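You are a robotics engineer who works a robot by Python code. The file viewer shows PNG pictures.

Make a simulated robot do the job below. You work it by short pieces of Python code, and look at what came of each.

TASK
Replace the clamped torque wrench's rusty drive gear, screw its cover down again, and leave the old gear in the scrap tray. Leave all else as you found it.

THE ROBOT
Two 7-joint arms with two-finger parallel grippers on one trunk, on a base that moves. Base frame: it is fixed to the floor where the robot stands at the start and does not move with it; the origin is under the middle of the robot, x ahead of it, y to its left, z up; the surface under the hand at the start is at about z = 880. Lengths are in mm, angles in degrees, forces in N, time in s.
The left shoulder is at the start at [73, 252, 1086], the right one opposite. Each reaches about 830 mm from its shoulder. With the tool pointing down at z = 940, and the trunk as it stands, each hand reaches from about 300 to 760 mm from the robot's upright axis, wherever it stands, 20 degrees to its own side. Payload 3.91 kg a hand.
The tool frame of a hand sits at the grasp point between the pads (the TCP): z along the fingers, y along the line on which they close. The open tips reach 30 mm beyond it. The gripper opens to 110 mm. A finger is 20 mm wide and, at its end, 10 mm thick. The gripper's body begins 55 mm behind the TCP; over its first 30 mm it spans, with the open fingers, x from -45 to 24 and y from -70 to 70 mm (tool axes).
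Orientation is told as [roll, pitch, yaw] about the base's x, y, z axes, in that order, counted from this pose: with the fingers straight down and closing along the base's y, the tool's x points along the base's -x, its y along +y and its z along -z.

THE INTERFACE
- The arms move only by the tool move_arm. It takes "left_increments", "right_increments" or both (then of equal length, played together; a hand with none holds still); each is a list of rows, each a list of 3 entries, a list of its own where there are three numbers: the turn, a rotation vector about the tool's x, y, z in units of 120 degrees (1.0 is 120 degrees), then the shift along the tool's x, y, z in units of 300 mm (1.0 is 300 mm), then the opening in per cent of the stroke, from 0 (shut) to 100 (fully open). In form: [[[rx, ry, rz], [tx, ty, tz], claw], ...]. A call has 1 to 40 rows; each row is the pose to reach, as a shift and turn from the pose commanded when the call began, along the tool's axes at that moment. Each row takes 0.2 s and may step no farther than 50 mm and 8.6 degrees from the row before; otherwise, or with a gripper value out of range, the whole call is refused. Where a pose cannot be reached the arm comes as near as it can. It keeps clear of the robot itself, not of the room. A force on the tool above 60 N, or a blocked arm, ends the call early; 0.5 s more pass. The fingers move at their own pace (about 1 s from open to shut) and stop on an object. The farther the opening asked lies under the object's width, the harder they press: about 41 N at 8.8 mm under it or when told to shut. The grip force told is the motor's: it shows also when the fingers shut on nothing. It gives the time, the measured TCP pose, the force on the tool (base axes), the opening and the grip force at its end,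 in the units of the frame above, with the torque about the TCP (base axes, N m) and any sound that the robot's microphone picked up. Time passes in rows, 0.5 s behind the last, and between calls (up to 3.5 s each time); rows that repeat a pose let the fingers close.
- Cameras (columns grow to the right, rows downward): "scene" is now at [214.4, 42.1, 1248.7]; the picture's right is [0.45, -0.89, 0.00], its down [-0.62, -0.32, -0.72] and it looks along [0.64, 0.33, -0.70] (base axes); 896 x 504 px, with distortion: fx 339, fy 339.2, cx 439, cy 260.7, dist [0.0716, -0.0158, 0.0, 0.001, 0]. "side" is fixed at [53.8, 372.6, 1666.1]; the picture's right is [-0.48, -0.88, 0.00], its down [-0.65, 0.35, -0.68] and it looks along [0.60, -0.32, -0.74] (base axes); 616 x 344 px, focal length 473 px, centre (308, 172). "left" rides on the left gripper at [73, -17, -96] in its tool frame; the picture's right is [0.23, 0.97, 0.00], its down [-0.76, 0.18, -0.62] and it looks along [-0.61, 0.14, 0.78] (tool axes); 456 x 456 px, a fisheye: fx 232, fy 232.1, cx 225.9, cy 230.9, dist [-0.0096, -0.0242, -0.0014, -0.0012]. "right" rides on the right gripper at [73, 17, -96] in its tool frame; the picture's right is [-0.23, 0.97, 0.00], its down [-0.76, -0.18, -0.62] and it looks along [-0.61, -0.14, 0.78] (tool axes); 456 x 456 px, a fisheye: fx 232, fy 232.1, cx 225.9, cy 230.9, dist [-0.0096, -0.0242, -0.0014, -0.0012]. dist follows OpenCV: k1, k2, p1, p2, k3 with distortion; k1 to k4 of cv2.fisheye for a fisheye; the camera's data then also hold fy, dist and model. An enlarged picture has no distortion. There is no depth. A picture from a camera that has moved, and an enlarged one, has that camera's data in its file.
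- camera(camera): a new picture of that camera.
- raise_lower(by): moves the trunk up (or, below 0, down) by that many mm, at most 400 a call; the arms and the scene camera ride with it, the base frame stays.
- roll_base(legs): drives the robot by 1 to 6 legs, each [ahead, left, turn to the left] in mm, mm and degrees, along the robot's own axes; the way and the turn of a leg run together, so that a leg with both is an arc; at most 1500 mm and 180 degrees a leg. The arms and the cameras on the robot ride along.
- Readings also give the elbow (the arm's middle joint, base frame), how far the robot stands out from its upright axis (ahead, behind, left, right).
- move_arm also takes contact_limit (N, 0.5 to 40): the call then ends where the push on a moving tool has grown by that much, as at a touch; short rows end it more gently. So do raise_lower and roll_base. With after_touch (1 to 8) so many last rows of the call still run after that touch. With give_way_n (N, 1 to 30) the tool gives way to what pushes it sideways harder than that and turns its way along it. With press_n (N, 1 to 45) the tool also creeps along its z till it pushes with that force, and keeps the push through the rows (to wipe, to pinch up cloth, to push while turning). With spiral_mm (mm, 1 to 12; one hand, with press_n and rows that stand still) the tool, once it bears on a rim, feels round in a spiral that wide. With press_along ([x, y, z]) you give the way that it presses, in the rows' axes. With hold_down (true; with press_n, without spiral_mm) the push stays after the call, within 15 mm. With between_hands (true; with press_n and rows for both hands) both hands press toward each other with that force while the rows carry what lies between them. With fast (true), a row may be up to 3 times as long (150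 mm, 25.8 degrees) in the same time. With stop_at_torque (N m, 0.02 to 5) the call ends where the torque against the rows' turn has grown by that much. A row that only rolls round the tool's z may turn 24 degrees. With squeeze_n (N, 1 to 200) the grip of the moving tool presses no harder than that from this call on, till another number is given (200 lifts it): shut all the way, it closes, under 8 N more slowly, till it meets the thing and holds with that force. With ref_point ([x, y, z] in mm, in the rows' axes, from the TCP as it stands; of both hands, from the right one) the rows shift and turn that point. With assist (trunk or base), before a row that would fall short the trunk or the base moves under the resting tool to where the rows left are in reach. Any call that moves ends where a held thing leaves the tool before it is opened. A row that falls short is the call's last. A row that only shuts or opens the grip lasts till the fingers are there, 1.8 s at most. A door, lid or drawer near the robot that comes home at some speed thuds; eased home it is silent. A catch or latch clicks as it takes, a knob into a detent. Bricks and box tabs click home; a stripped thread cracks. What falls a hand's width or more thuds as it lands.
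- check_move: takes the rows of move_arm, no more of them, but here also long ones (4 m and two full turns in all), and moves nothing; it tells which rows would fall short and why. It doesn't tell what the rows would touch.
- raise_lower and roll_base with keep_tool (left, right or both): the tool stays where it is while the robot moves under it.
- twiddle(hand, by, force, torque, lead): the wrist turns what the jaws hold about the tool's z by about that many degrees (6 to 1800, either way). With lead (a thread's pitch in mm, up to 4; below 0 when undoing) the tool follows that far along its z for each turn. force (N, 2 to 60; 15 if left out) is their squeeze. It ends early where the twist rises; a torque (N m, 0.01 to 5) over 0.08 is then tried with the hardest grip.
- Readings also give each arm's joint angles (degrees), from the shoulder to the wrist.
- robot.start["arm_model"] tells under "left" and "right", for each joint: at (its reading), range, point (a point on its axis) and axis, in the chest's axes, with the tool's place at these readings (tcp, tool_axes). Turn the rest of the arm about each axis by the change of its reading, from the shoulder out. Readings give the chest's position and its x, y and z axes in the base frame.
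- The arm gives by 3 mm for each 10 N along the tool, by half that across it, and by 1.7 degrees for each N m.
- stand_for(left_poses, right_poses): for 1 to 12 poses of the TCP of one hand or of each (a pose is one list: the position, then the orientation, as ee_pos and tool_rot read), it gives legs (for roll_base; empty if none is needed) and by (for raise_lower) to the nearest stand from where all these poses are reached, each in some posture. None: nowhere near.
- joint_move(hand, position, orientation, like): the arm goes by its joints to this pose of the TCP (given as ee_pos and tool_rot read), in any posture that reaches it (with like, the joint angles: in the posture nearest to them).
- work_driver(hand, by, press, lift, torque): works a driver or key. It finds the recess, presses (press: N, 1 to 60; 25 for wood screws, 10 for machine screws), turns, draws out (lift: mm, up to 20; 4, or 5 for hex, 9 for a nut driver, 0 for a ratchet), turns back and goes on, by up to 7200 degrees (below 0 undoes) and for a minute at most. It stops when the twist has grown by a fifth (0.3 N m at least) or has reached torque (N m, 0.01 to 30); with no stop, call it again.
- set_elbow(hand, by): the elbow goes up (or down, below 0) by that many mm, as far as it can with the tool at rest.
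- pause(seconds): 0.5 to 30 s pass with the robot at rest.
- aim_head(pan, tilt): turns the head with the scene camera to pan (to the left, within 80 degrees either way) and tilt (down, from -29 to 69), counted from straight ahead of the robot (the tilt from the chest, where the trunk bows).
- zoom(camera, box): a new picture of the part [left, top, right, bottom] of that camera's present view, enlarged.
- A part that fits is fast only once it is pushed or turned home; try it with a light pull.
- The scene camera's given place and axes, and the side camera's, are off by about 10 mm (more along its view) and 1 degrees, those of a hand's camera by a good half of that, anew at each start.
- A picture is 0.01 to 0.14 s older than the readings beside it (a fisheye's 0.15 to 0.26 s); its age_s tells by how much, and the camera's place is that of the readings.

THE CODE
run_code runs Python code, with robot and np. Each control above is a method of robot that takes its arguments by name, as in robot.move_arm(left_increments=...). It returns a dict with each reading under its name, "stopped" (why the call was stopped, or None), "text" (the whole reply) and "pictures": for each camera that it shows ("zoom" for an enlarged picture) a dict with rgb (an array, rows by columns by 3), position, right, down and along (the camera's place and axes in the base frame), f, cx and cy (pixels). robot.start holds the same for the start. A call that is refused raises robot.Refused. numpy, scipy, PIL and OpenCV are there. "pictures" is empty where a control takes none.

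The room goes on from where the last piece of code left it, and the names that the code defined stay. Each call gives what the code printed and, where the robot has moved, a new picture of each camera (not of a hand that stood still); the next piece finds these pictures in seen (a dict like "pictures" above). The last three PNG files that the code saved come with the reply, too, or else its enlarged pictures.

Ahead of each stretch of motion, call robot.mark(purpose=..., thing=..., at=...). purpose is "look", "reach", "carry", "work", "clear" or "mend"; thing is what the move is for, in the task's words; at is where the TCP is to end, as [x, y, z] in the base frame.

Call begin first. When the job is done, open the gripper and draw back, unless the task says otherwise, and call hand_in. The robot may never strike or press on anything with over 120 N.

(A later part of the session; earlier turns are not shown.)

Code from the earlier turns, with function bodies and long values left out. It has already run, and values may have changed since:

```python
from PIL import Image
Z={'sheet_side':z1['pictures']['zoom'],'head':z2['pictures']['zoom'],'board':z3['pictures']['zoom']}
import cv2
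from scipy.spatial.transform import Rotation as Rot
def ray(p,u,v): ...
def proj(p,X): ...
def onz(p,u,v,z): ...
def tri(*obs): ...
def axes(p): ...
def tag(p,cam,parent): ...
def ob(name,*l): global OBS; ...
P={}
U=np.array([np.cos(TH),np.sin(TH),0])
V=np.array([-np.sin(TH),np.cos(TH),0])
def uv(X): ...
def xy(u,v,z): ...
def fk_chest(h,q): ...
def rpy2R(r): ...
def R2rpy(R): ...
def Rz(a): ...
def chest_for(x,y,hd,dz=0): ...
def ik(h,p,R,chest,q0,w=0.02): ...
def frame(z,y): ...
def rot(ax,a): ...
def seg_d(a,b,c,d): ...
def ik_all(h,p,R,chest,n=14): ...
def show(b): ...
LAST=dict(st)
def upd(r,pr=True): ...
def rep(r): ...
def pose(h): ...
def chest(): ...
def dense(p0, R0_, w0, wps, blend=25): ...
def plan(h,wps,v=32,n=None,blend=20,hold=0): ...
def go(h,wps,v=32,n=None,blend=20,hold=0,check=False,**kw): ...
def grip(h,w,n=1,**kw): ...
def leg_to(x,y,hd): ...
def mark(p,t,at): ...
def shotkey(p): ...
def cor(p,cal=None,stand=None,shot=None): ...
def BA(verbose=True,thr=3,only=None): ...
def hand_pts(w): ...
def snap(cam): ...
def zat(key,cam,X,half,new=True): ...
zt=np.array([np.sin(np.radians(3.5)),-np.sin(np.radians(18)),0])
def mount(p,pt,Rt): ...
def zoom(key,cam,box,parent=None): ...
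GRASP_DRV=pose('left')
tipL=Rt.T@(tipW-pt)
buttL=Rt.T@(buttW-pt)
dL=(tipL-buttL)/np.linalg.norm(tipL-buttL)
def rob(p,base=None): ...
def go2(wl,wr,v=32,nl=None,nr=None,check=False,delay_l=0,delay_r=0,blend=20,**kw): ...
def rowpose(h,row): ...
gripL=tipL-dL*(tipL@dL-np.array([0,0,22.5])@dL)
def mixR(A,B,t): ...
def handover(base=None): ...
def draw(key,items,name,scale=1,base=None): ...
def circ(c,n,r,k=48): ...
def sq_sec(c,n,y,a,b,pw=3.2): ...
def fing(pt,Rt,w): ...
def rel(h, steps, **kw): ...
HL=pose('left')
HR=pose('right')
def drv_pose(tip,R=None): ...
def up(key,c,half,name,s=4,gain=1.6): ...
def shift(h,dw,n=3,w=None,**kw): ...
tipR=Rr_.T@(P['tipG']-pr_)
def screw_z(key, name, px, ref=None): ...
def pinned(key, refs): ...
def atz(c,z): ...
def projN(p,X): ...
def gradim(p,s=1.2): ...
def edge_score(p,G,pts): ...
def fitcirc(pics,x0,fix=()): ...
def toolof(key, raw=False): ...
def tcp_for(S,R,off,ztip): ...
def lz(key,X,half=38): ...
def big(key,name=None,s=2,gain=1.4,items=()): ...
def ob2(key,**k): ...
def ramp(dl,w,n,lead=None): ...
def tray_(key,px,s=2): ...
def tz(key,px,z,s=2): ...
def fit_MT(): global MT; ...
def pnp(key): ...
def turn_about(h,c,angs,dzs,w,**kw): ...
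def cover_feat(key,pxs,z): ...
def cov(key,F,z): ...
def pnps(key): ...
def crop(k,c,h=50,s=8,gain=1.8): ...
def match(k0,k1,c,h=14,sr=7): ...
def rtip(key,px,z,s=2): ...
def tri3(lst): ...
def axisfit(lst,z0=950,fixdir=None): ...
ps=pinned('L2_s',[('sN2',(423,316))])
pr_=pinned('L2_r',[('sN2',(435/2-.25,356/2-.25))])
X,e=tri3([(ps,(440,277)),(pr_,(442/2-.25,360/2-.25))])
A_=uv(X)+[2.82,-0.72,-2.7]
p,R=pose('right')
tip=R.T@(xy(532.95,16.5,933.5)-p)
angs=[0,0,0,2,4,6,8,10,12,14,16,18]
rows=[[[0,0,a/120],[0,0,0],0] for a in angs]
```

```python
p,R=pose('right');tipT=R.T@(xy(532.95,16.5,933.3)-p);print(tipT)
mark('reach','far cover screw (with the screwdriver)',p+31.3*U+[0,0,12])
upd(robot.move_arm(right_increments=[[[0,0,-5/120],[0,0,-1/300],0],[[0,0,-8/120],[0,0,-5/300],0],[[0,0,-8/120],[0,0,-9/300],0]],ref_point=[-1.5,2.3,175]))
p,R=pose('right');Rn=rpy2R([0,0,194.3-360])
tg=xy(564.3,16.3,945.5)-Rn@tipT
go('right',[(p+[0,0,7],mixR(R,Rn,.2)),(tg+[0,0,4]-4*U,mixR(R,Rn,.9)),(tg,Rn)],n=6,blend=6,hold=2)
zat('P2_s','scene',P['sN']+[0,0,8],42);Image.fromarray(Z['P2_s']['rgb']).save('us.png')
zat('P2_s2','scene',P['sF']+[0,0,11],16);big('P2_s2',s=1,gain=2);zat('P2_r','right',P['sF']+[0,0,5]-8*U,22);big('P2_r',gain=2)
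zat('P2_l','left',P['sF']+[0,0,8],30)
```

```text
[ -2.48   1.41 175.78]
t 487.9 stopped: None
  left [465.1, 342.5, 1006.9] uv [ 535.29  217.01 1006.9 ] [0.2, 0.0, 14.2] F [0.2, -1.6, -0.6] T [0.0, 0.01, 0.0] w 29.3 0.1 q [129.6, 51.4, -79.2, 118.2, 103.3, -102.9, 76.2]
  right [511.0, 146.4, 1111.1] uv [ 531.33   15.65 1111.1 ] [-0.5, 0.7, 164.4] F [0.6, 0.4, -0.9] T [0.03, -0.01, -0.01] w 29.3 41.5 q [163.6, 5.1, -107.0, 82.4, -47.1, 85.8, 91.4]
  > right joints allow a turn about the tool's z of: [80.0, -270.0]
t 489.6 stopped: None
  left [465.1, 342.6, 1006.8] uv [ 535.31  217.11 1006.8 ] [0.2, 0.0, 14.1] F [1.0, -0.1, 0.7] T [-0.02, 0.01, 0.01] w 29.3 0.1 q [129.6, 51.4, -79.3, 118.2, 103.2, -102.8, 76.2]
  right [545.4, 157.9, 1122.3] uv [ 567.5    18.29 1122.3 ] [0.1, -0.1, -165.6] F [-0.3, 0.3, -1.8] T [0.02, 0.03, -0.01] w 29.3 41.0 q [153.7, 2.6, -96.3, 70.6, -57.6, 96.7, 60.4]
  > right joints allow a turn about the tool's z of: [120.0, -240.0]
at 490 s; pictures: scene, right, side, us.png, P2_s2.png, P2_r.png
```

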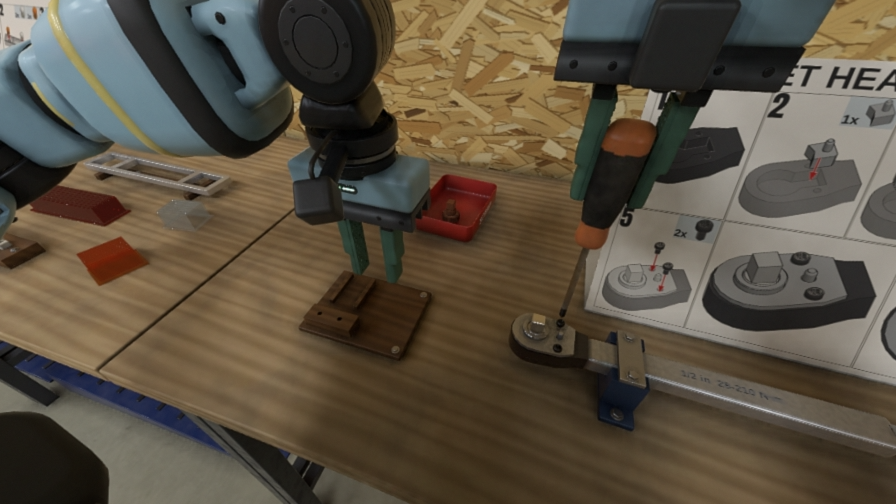

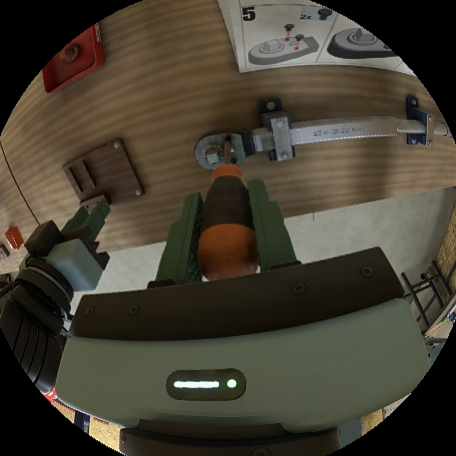

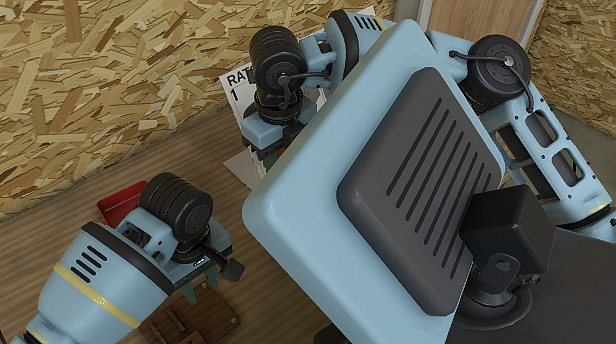

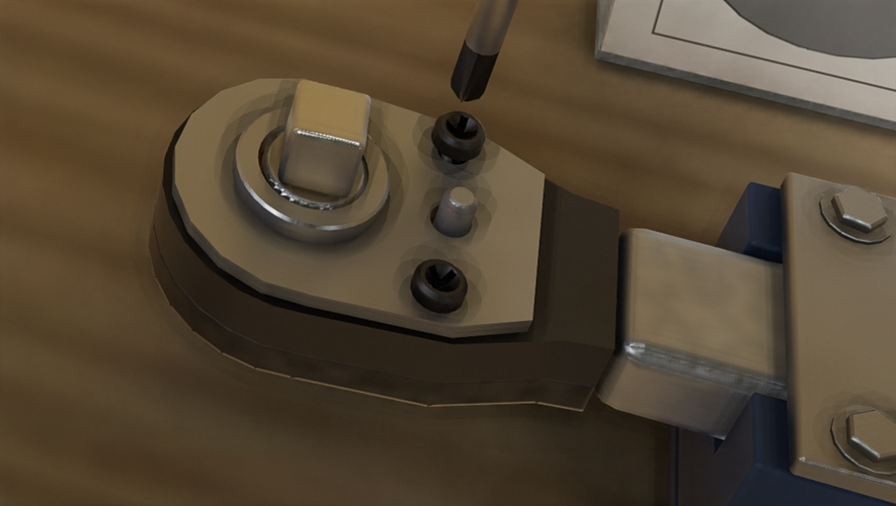

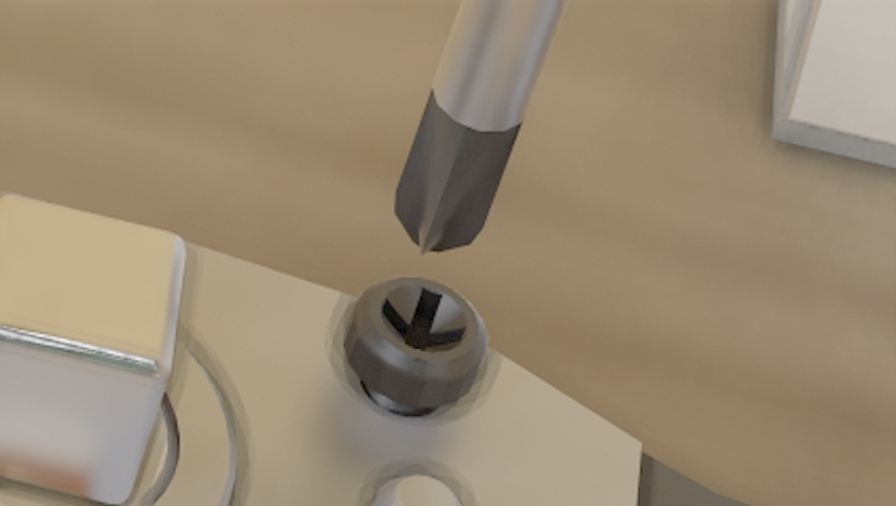

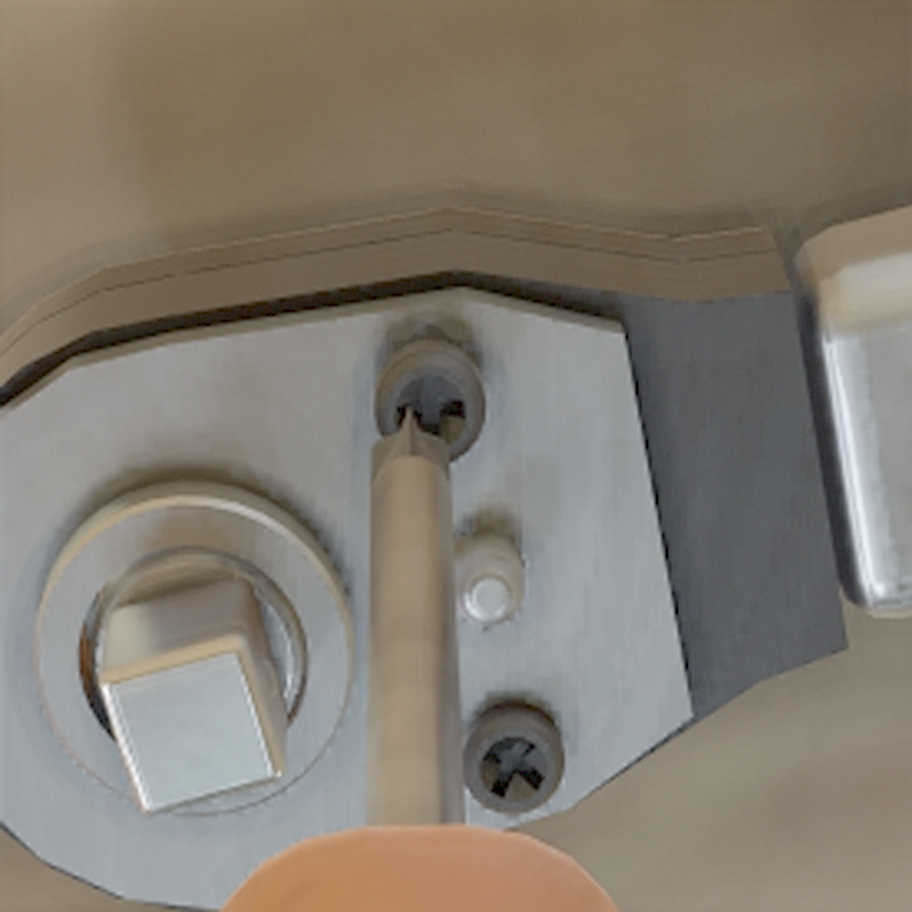

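```python
P['sF2']=xy(564.3,16.3,939.3)
c=proj(cor('P2_l'),P['sF2']);print(c)
up('P2_l',(int(c[0])-15,int(c[1])),40,'k.png',s=8,gain=1.8)
ps=pinned('P2_s2',[('sF2',(423,317))]);pr_=pinned('P2_r',[('sF2',(431/2-.25,405/2-.25))])
print(axisfit([(ps,(476.5,107)),(ps,(437.5,224)),(pr_,(411/2-.25,240)),(pr_,(415/2-.25,405))],z0=945,fixdir=np.array([0,0,1.])))
```

```text
[298.45 255.69]
k.png origin 243 215 scale 8
(array([592.31,  12.7 ,   0.  ,   0.  ]), array([ 0.16, -0.11,  0.2 , -0.16,  0.  ,  0.  ]))
at 490 s; pictures: k.png
```

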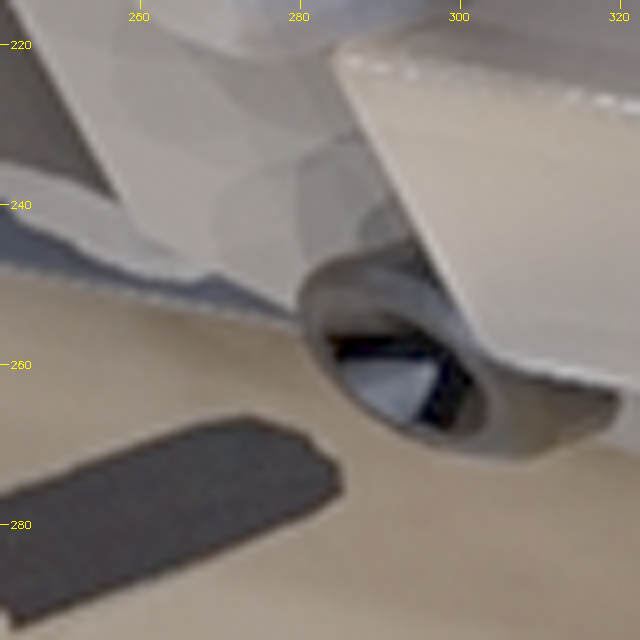

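```python
pl=pinned('P2_l',[('sF2',(292,260))])
print(axisfit([(ps,(476.5,107)),(ps,(437.5,224)),(pr_,(411/2-.25,240)),(pr_,(415/2-.25,405)),(pl,(245,284.5)),(pl,(270,275))],z0=945))
X,e=tri3([(ps,(422,254)),(pl,(283,272))]);print(uv(X),e)
o,d=ray(ps,422,254);
for uu in(561.5,562,563): 
    s=(uu-uv(o)[0])/(d@U);print(uv(o+s*d))
```

```text
(array([565.65,  17.39,  -0.  ,   0.01]), array([-0.06, -0.14, -0.25,  0.03, -0.02, -0.01, -0.01,  0.04]))
[565.85  17.49 944.57] [0.47, 0.47]
[561.5   18.28 948.79]
[562.    18.19 948.23]
[563.    18.02 947.1 ]
at 490 s; pictures: none, as the robot has not moved
```

```python
p,R=pose('right');d=-1.35*U-1.1*V+np.array([0,0,-0.5])
mark('work','far cover screw',p+d+[0,0,-11])
shift('right',d,n=2)
r=upd(robot.work_driver(hand='right',by=2400,press=10,lift=4))
zat('Q2_s','scene',P['sN']+[0,0,8],42);Image.fromarray(Z['Q2_s']['rgb']).save('us.png')
zat('Q2_s2','scene',P['sF']+[0,0,6],16);big('Q2_s2',s=1,gain=2)
```

```text
t 490.3 stopped: None
  left [465.1, 342.6, 1006.7] uv [ 535.31  217.11 1006.7 ] [0.2, 0.0, 14.2] F [-0.8, -1.0, 0.5] T [-0.02, 0.0, 0.04] w 29.3 0.0 q [129.5, 51.4, -79.3, 118.2, 103.2, -102.8, 76.2]
  right [543.2, 155.8, 1121.6] uv [ 564.85   16.8  1121.6 ] [0.1, -0.1, -165.7] F [0.3, -0.8, -0.8] T [0.01, 0.01, 0.01] w 29.2 41.3 q [153.8, 3.0, -96.3, 71.3, -57.6, 96.6, 60.7]
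  > right joints allow a turn about the tool's z of: [120.0, -240.0]
t 544.3 stopped: None
  left [465.1, 342.6, 1006.9] uv [ 535.31  217.11 1006.9 ] [0.2, 0.0, 14.1] F [0.3, 0.0, 0.8] T [-0.01, -0.06, 0.0] w 29.3 0.0 q [129.4, 51.4, -79.4, 118.2, 103.1, -102.7, 76.1]
  right [542.2, 154.6, 1115.8] uv [ 563.59   15.89 1115.8 ] [0.0, 1.0, 104.7] F [0.3, 0.3, -1.3] T [-0.02, 0.0, -0.01] w 29.2 40.8 q [166.2, -0.8, -116.4, 72.2, -39.6, 85.7, 141.6]
  > turned: 271.0
at 544 s; pictures: scene, right, side, us.png, Q2_s2.png
```

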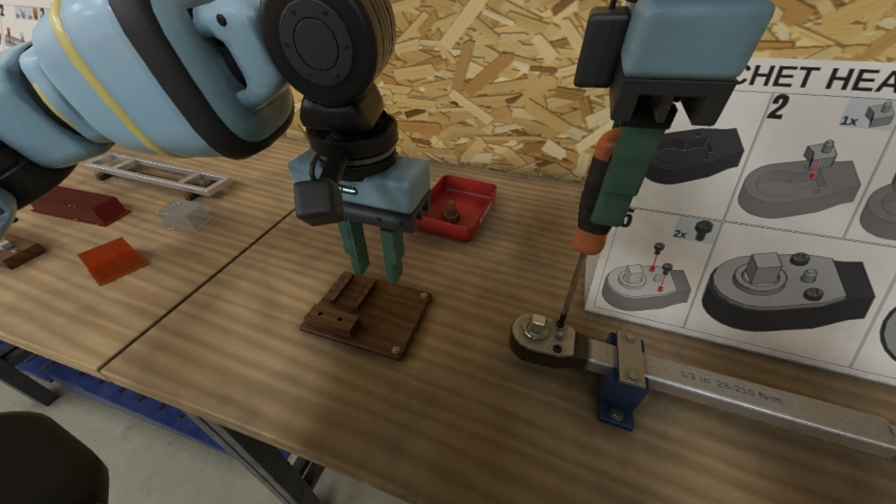

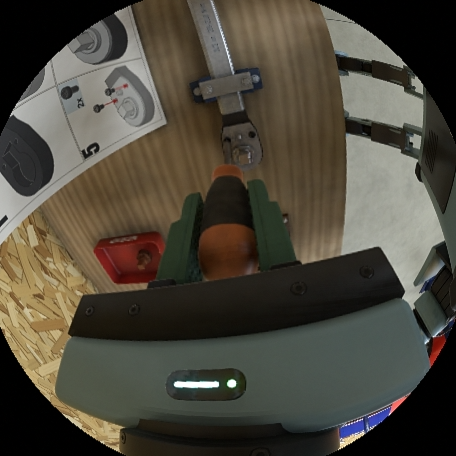

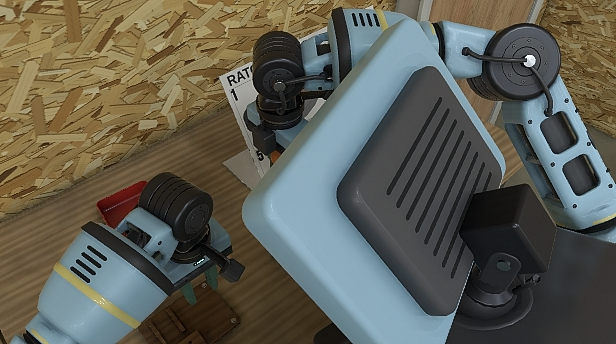

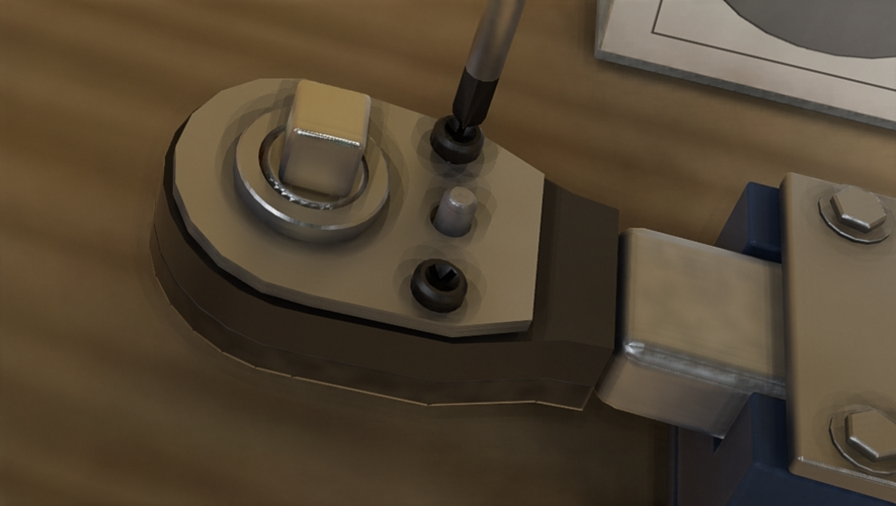

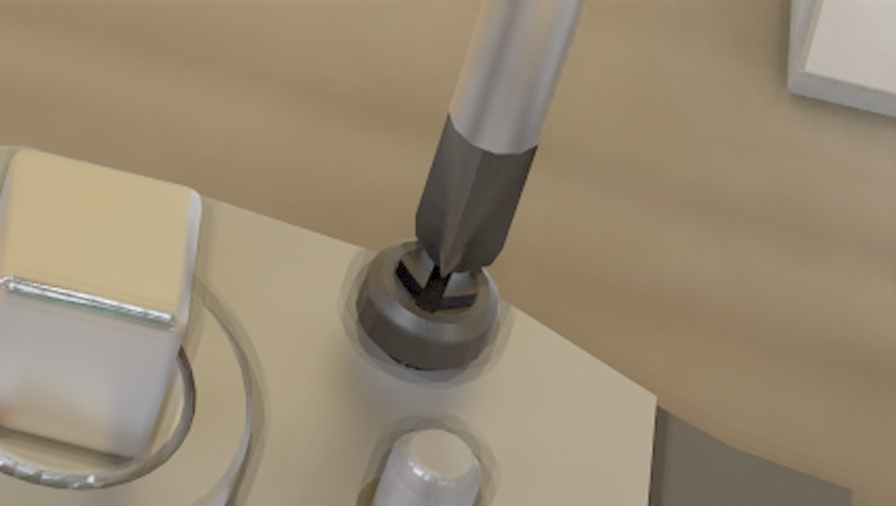

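```python
r=upd(robot.work_driver(hand='right',by=2000,press=10,lift=4))
zat('R2_s','scene',P['sN']+[0,0,8],42);Image.fromarray(Z['R2_s']['rgb']).save('us.png')
zat('R2_s2','scene',P['sF']+[0,0,6],16);big('R2_s2',s=1,gain=2)
```

```text
t 591.4 stopped: the twist has grown
  left [465.2, 342.6, 1006.7] uv [ 535.41  217.08 1006.7 ] [0.2, 0.0, 14.2] F [0.1, -0.2, -0.5] T [-0.03, 0.01, -0.05] w 29.3 0.1 q [129.4, 51.4, -79.3, 118.2, 103.1, -102.8, 76.1]
  right [542.6, 153.6, 1108.4] uv [ 563.73   14.82 1108.4 ] [-0.1, 0.9, 150.8] F [-0.1, 0.1, -0.4] T [0.02, 0.02, -0.02] w 29.2 41.1 q [161.6, 1.8, -109.5, 74.1, -47.1, 87.4, 100.0]
  > turned: 1048.0
  > stopped: the twist has grown
at 591 s; pictures: scene, right, side, us.png, R2_s2.png
```

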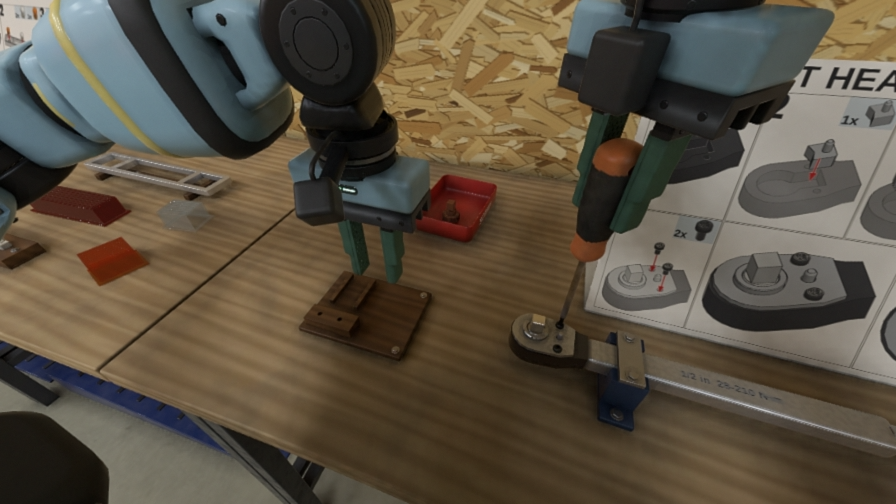

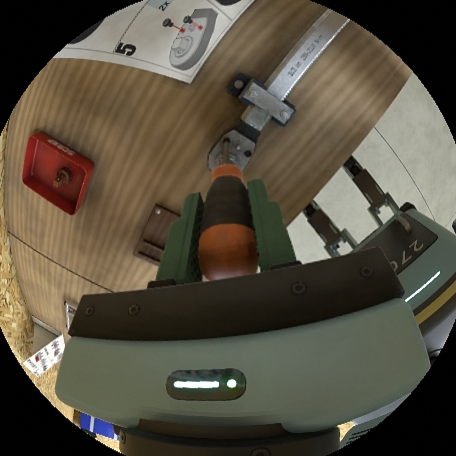

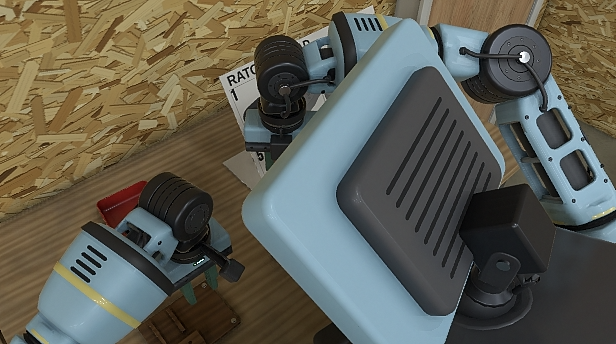

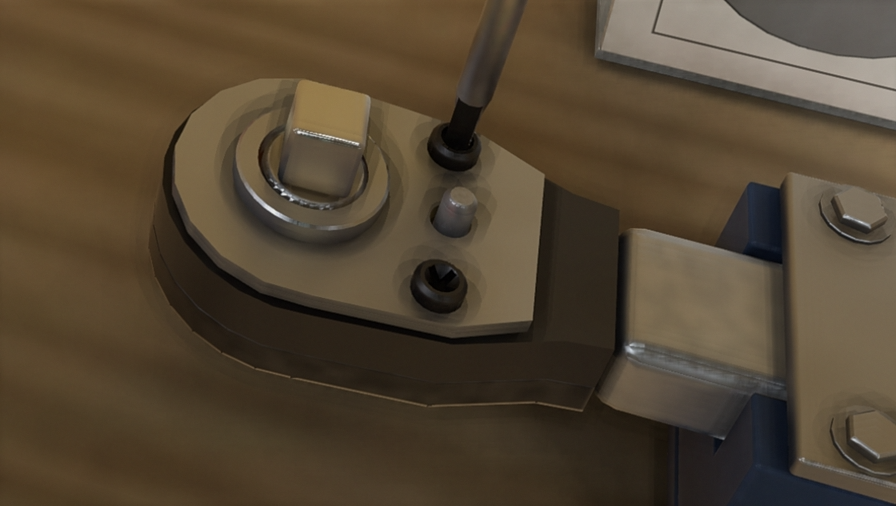

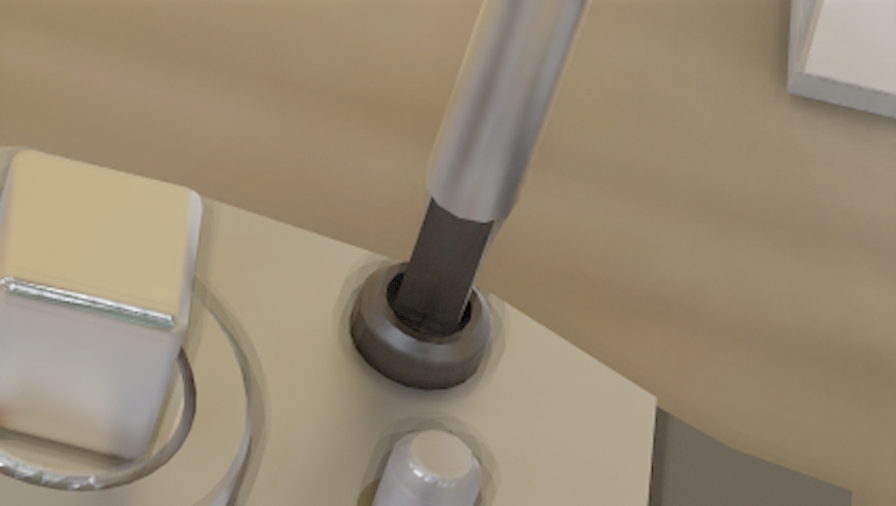

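```python
p,R=pose('right')
mark('work','far cover screw',p)
angs=[0,0,0,3,6,9,11,13,15,17,19]
rows=[[[0,0,a/120],[0,0,0],0] for a in angs]
r=upd(robot.move_arm(right_increments=rows,press_n=15,stop_at_torque=0.45,ref_point=[-1.5,2.3,175]))
zat('S2_s2','scene',P['sF']+[0,0,6],16);big('S2_s2',s=1,gain=2);zat('S2_r','right',P['sF']+[0,0,3]-10*U,16);big('S2_r',gain=2)
```

```text
t 594.9 stopped: stopped in row 11 (right hand): the torque grew by the amount asked; the commanded pose is now the measured one
  left [465.3, 342.6, 1006.7] uv [ 535.5   217.06 1006.7 ] [0.2, 0.0, 14.2] F [0.0, -0.5, 0.1] T [0.0, -0.04, -0.02] w 29.3 0.1 q [129.4, 51.4, -79.3, 118.2, 103.2, -102.8, 76.1]
  right [543.0, 153.7, 1109.3] uv [ 564.14   14.82 1109.3 ] [-0.3, 0.5, 134.5] F [-1.3, -0.3, -0.9] T [-0.05, 0.07, 0.09] w 29.1 40.4 q [163.1, 1.4, -111.9, 74.1, -44.6, 86.2, 114.9]
  > right joints allow a turn about the tool's z of: [60.0, -300.0]
  > stopped in row 11 (right hand): the torque grew by the amount asked; the commanded pose is now the measured one
at 595 s; pictures: scene, right, side, S2_s2.png, S2_r.png
```

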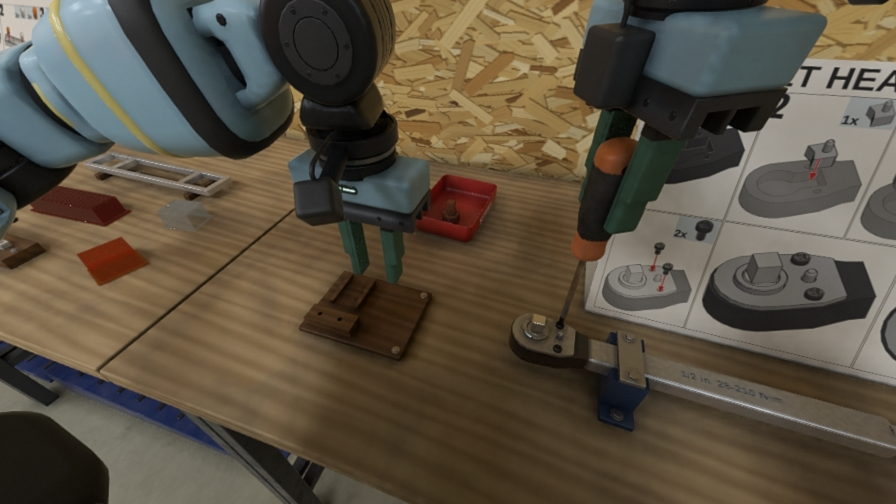

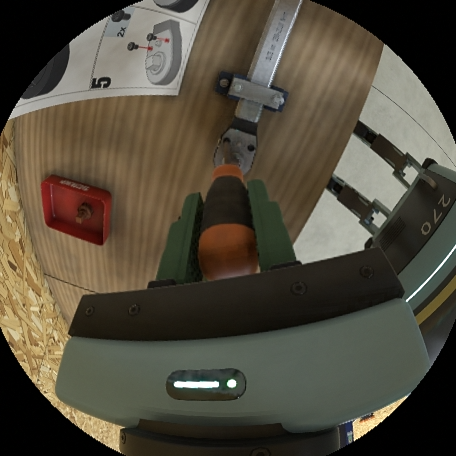

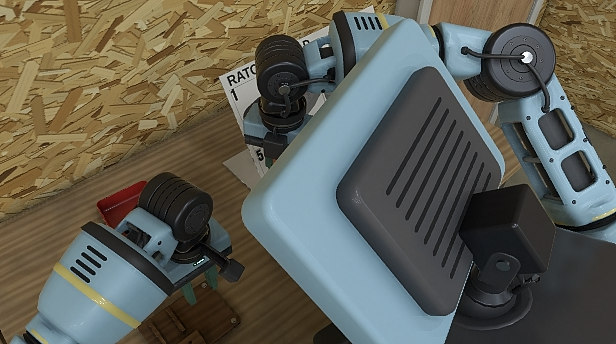

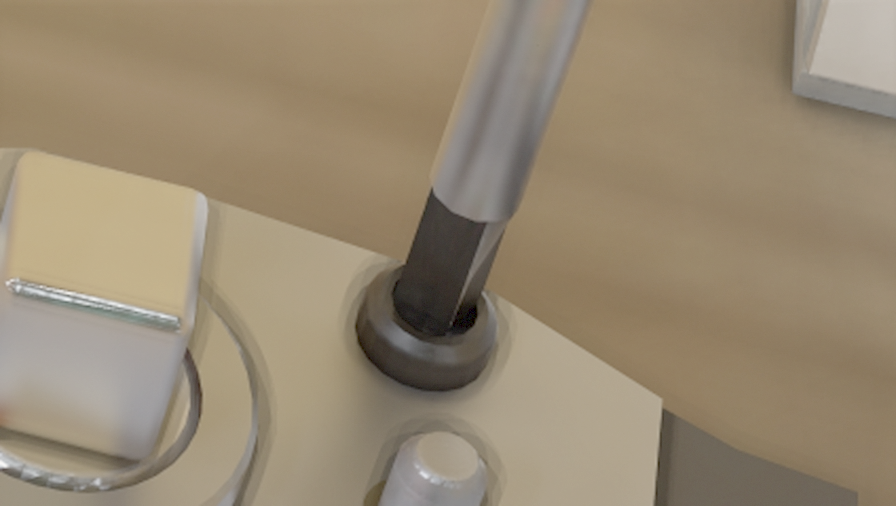

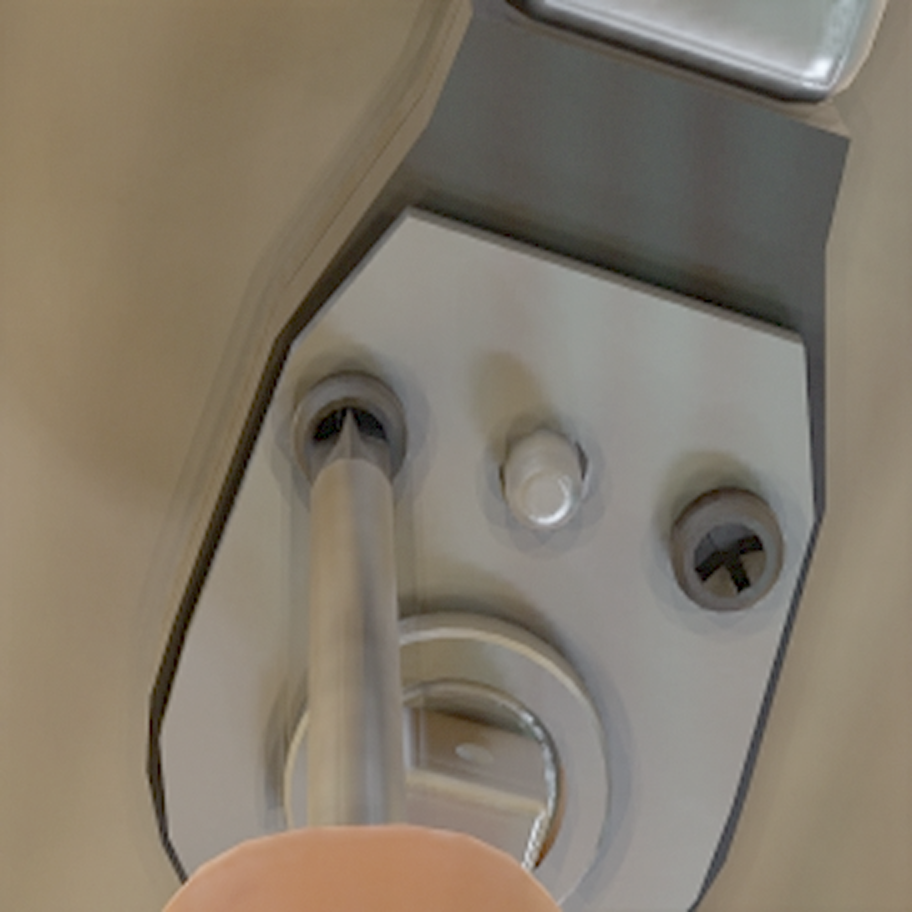

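```python
print(HL[0],R2rpy(HL[1]),HR[0],R2rpy(HR[1]))
pL,RL,pR,RR,d=handover();print(pL,R2rpy(RL),pR,R2rpy(RR),d,LAST['robot x, y, heading'])
print(tipL,dL,gripL,buttL,tipR,GRASP_DRV,zt)
zoom('T2_r','right',[165,125,295,295]);big('T2_r',gain=1.8)
ims=[]
for k in ['E_r','F_r','G_r','H_r','K_r','L_r','M_r','M_h']:
    im=np.clip(255*(Z[k]['rgb']/255.)**(1/1.4),0,255).astype(np.uint8).copy();im=cv2.resize(im,(456,456));cv2.putText(im,k,(10,30),0,1,(255,255,0),2);ims.append(im)
Image.fromarray(np.vstack([np.hstack(ims[:4]),np.hstack(ims[4:])])).save('m.png')
ims=[]
for k in ['E_s','F_s','D_hand','C_hand']:
    im=np.clip(255*(Z[k]['rgb']/255.)**(1/1.4),0,255).astype(np.uint8).copy();im=cv2.resize(im,(int(504*im.shape[1]/im.shape[0]),504));cv2.putText(im,k,(10,30),0,1,(255,255,0),2);ims.append(im)
W_=max(ims[0].shape[1]+ims[1].shape[1],ims[2].shape[1]+ims[3].shape[1]);pad=lambda a:np.pad(a,((0,0),(0,W_-a.shape[1]),(0,0)))
Image.fromarray(np.vstack([pad(np.hstack(ims[:2])),pad(np.hstack(ims[2:]))])).save('m2.png')
```

```text
[ 482.4  207.3 1096.8] [ -0.1 -59.4 -82.7] [ 485.9  149.1 1122.3] [44.7 -0.7  6.8]
[ 475.09  199.18 1098.65] [ -0.05 -59.5  -83.33] [ 482.34  135.17 1127.8 ] [45.   0.   6.6] [-0.08  0.7  -0.71] [57.8, 63.7, 6.6]
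[119.53   0.05  -5.16] [ 0.97  0.   -0.25] [ 0.79 -0.1  25.55] [-84.91  -0.21  47.72] [ -2.23   1.84 176.4 ] (array([901.3, 169.4, 915.6]), array([[-0.02,  1.  ,  0.06],
       [ 0.95,  0.04, -0.31],
       [-0.31,  0.05, -0.95]])) [ 0.06 -0.31 -0.95]
at 595 s; pictures: T2_r.png, m.png, m2.png
```

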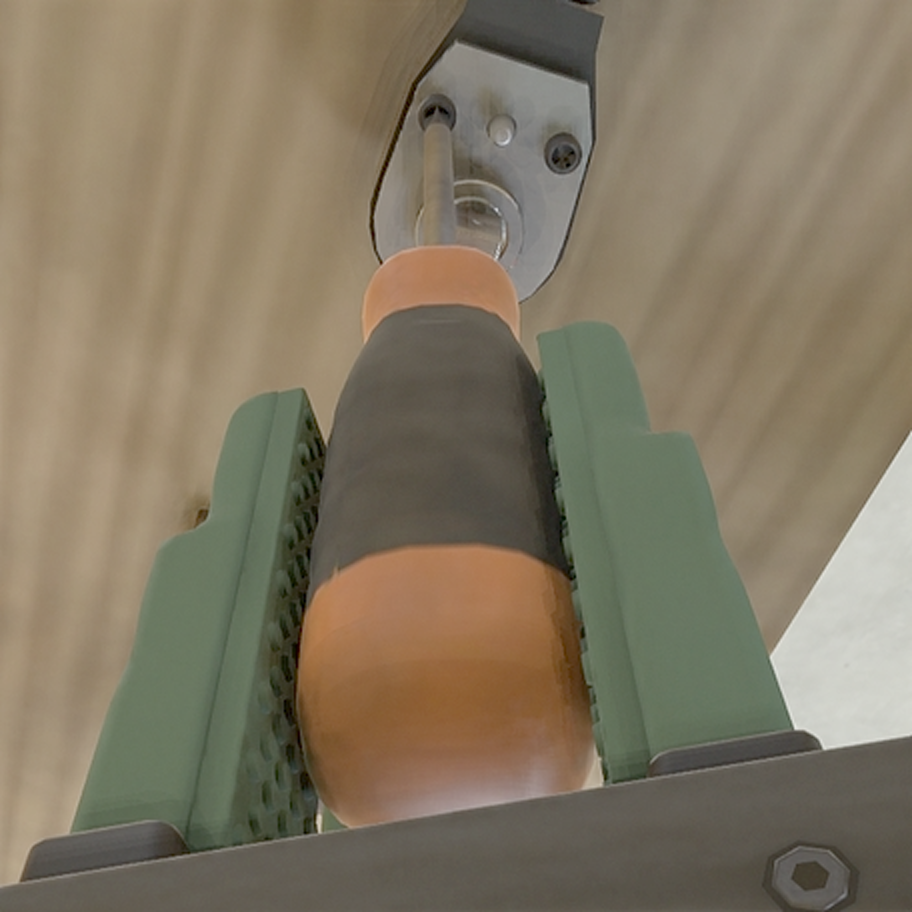

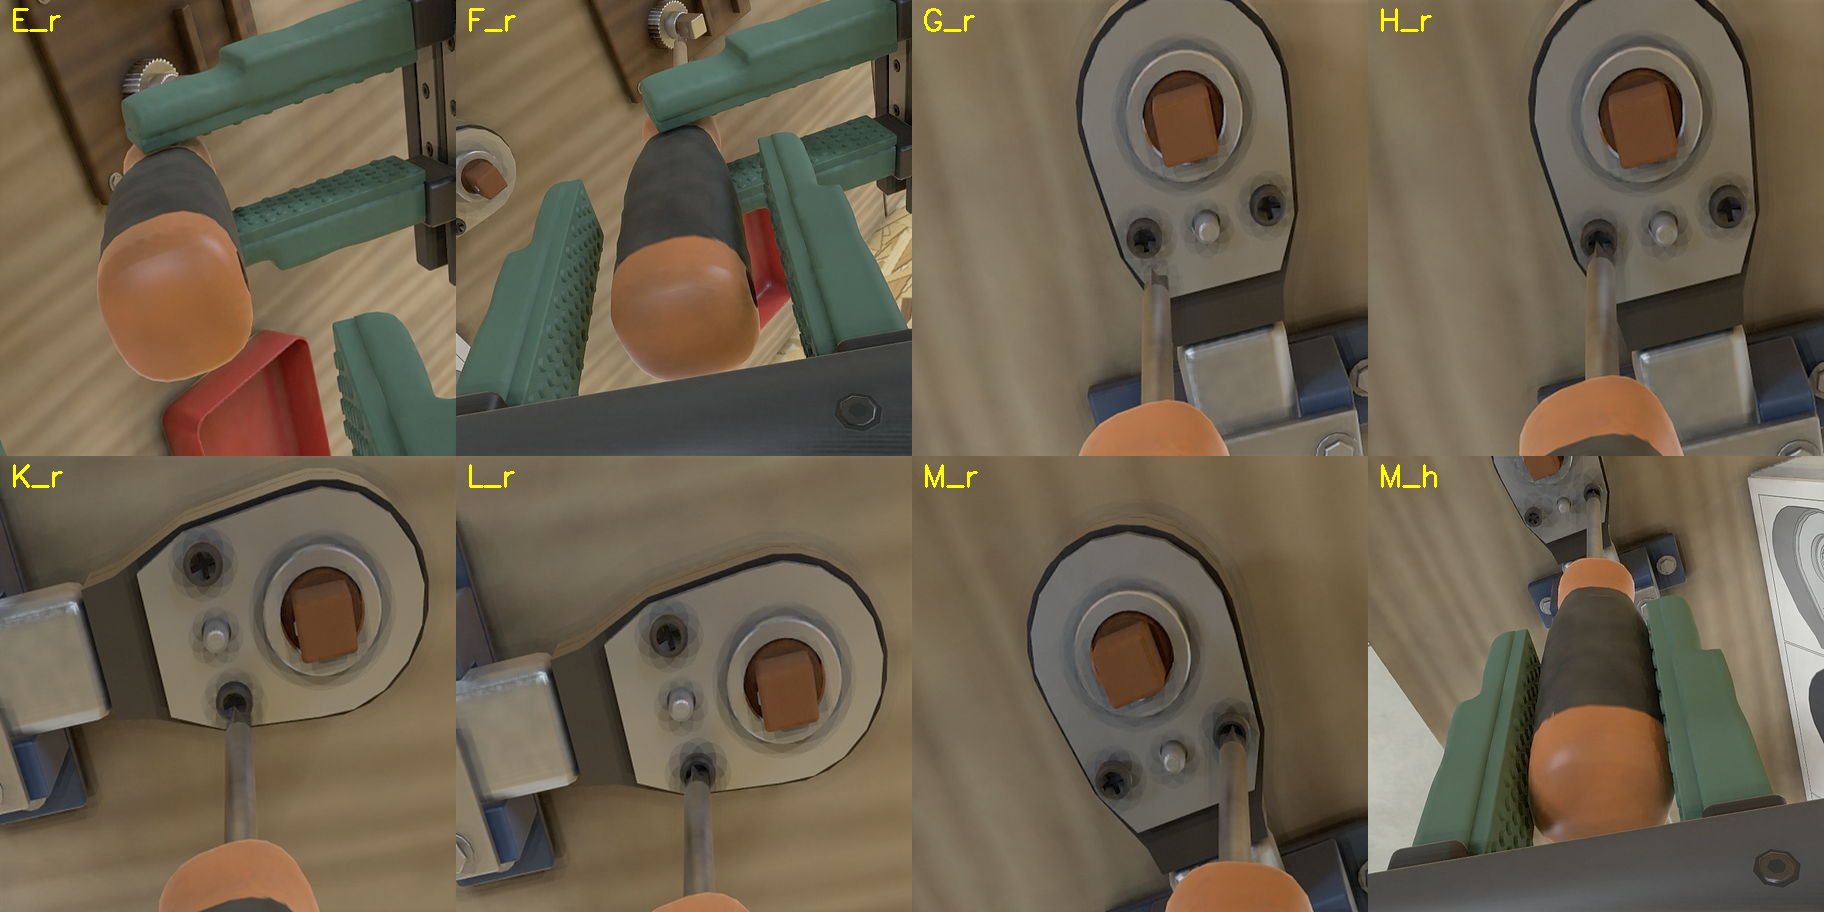

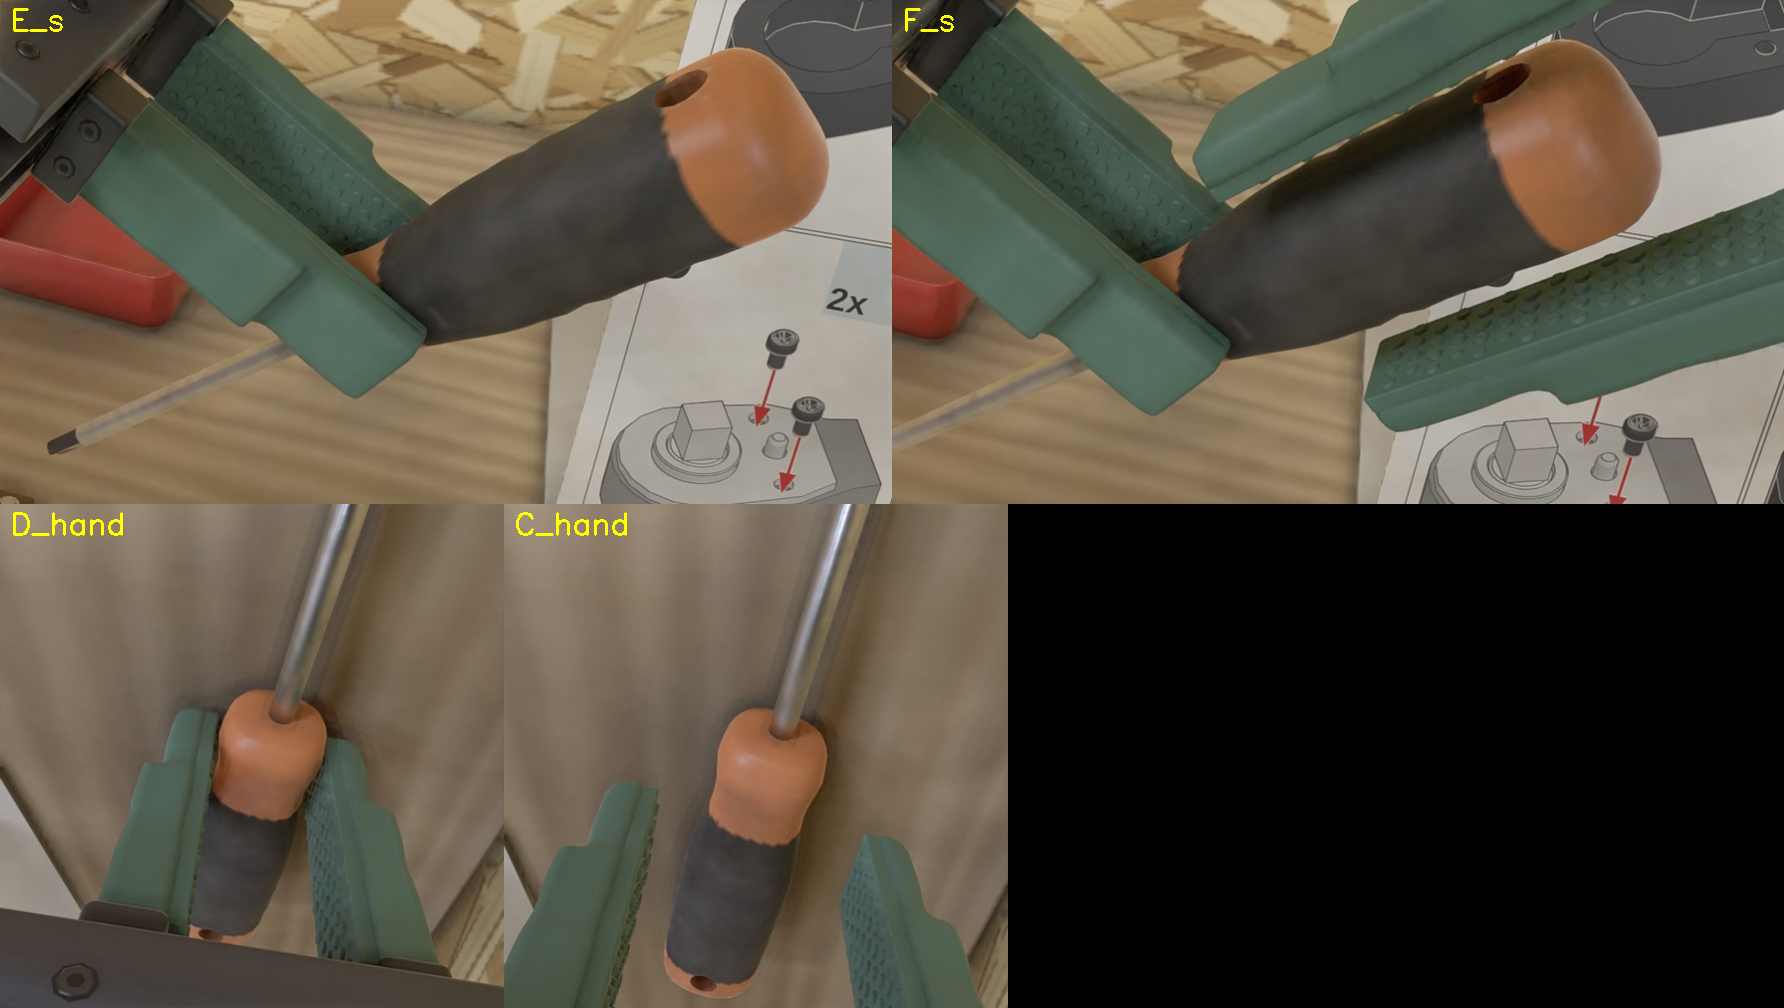

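```python
def rows_from(h,poses,ws):
    p0,R0_=pose(h);out=[];prev=np.zeros(3)
    for (p,R),w in zip(poses,ws):
        rv=Rot.from_matrix(R0_.T@R).as_rotvec();a=np.linalg.norm(rv)
        if a>1e-6:
            alt=rv*(1-2*np.pi/a)
            if np.linalg.norm(alt-prev)<np.linalg.norm(rv-prev): rv=alt
        prev=rv
        out.append([(np.degrees(rv)/120).tolist(),(R0_.T@(p-p0)/300).tolist(),float(np.clip(w/1.1,0,100))])
    return out
def sm(t): t=np.clip(t,0,1);return t*t*(3-2*t)
Rzt=lambda a:Rot.from_rotvec([0,0,np.radians(a)]).as_matrix()
pr,Rr0=pose('right');tipT=np.array([-2.2,1.6,175.8])
HR2=(HR[0].copy(),HR[1]@Rzt(-11))
# residual = tilt * roll
rel_=Rr0.T@HR2[1];zf=rel_[:,2];ax=np.cross([0,0,1],zf);tilt=np.degrees(np.arccos(zf[2]));ax/=np.linalg.norm(ax)
Tm=lambda f:Rot.from_rotvec(ax*np.radians(tilt*f)).as_matrix()
rz=Tm(1).T@rel_;roll=np.degrees(np.arctan2(rz[1,0],rz[0,0]));roll=roll-360 if roll>0 else roll
print(tilt,roll)
steps=np.array([0,0,5,11,17,20,20,20,20,20,20,18,14,9]+[6,6,6,6,6,6,5.5,4.5,3,1.5]);steps[2:14]*=(-roll-steps[14:].sum())/steps[2:14].sum();rl=-np.cumsum(steps)
tl=np.r_[np.zeros(14),np.cumsum([2.5,4.5,5.5,5.5,5.5,5.5,5.5,5,3.5,1.7])];tl=tl/tl[-1]
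tip0=pr+Rr0@tipT;tip1=HR2[0]+HR2[1]@tipT;N=len(rl);PR=[]
for i in range(N):
    R=Rr0@Tm(tl[i])@Rzt(rl[i])
    upz=[3,9,17,25,32,37,40,42][min(i,7)]
    a=sm((i-4)/11.);ctr=tip0+np.array([0,0,upz])+a*np.array([-38,6,0.])
    tp=ctr+(tip1-(tip0+[-38,6,42]))*tl[i]
    PR.append((tp-R@tipT,R))
RRows=rows_from('right',PR,[0]*N);RRows+=[RRows[-1]]*2
pl,Rl0=pose('left');PRE=HL[0]-HL[1][:,2]*55
PL=[];ws=[]
for i in range(N):
    f=sm((i-3)/(N-4.));PL.append((pl+(PRE-pl)*f+np.array([0,25,25])*np.sin(np.pi*f),mixR(Rl0,HL[1],f)));ws.append(30+22*f)
LRows=rows_from('left',PL,ws);LRows+=[LRows[-1]]*2
for i in range(N): print(i,np.round(PR[i][0]),np.round(PR[i][0]+PR[i][1]@tipT),np.round(PL[i][0]),round(np.degrees(Rot.from_matrix(PL[i][1].T@PL[max(i-1,0)][1]).magnitude()),1),round(np.degrees(Rot.from_matrix(PR[i][1].T@PR[max(i-1,0)][1]).magnitude()),1))
print(robot.check_move(left_increments=LRows,right_increments=RRows)['text'])
```

```text
44.912360722496814 -243.36193971288404
0 [ 543.  154. 1112.] [542. 154. 936.] [ 465.  343. 1007.] 0.0 0.0
1 [ 543.  154. 1118.] [542. 154. 942.] [ 465.  343. 1007.] 0.0 0.0
2 [ 543.  154. 1126.] [542. 154. 950.] [ 465.  343. 1007.] 0.0 5.0
3 [ 543.  154. 1134.] [542. 154. 958.] [ 465.  343. 1007.] 0.0 10.9
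4 [ 543.  155. 1141.] [542. 154. 965.] [ 465.  343. 1008.] 0.8 16.9
5 [ 541.  156. 1146.] [541. 154. 970.] [ 466.  342. 1012.] 2.3 19.9
6 [ 538.  157. 1149.] [539. 154. 973.] [ 466.  342. 1019.] 3.6 19.9
7 [ 534.  158. 1151.] [535. 155. 975.] [ 466.  341. 1027.] 4.7 19.9
8 [ 528.  159. 1151.] [531. 156. 975.] [ 467.  341. 1037.] 5.7 19.9
9 [ 522.  159. 1151.] [526. 156. 975.] [ 468.  339. 1048.] 6.6 19.9
10 [ 517.  159. 1151.] [520. 157. 975.] [ 468.  337. 1059.] 7.2 19.9
11 [ 511.  159. 1151.] [515. 158. 975.] [ 469.  334. 1071.] 7.7 17.9
12 [ 507.  159. 1151.] [511. 159. 975.] [ 470.  329. 1081.] 8.0 13.9
13 [ 503.  159. 1151.] [507. 159. 975.] [ 471.  323. 1091.] 8.2 8.9
14 [ 500.  158. 1152.] [503. 166. 977.] [ 472.  316. 1099.] 8.2 6.5
15 [ 498.  156. 1154.] [499. 178. 979.] [ 473.  308. 1106.] 8.0 7.5
16 [ 496.  153. 1154.] [496. 192. 982.] [ 473.  299. 1111.] 7.7 8.2
17 [ 494.  151. 1152.] [492. 206. 985.] [ 474.  289. 1115.] 7.2 8.2
18 [ 493.  149. 1149.] [488. 220. 988.] [ 475.  280. 1118.] 6.6 8.2
19 [ 491.  147. 1144.] [485. 234. 991.] [ 475.  271. 1121.] 5.7 8.2
20 [ 489.  147. 1137.] [481. 248. 993.] [ 476.  264. 1122.] 4.7 7.8
21 [ 488.  148. 1131.] [478. 260. 996.] [ 476.  259. 1124.] 3.6 6.7
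22 [ 487.  149. 1125.] [476. 269. 998.] [ 476.  255. 1125.] 2.3 4.6
23 [ 486.  149. 1122.] [474. 274. 999.] [ 476.  254. 1125.] 0.8 2.3
every row is in reach
at 595 s; pictures: scene, side
```

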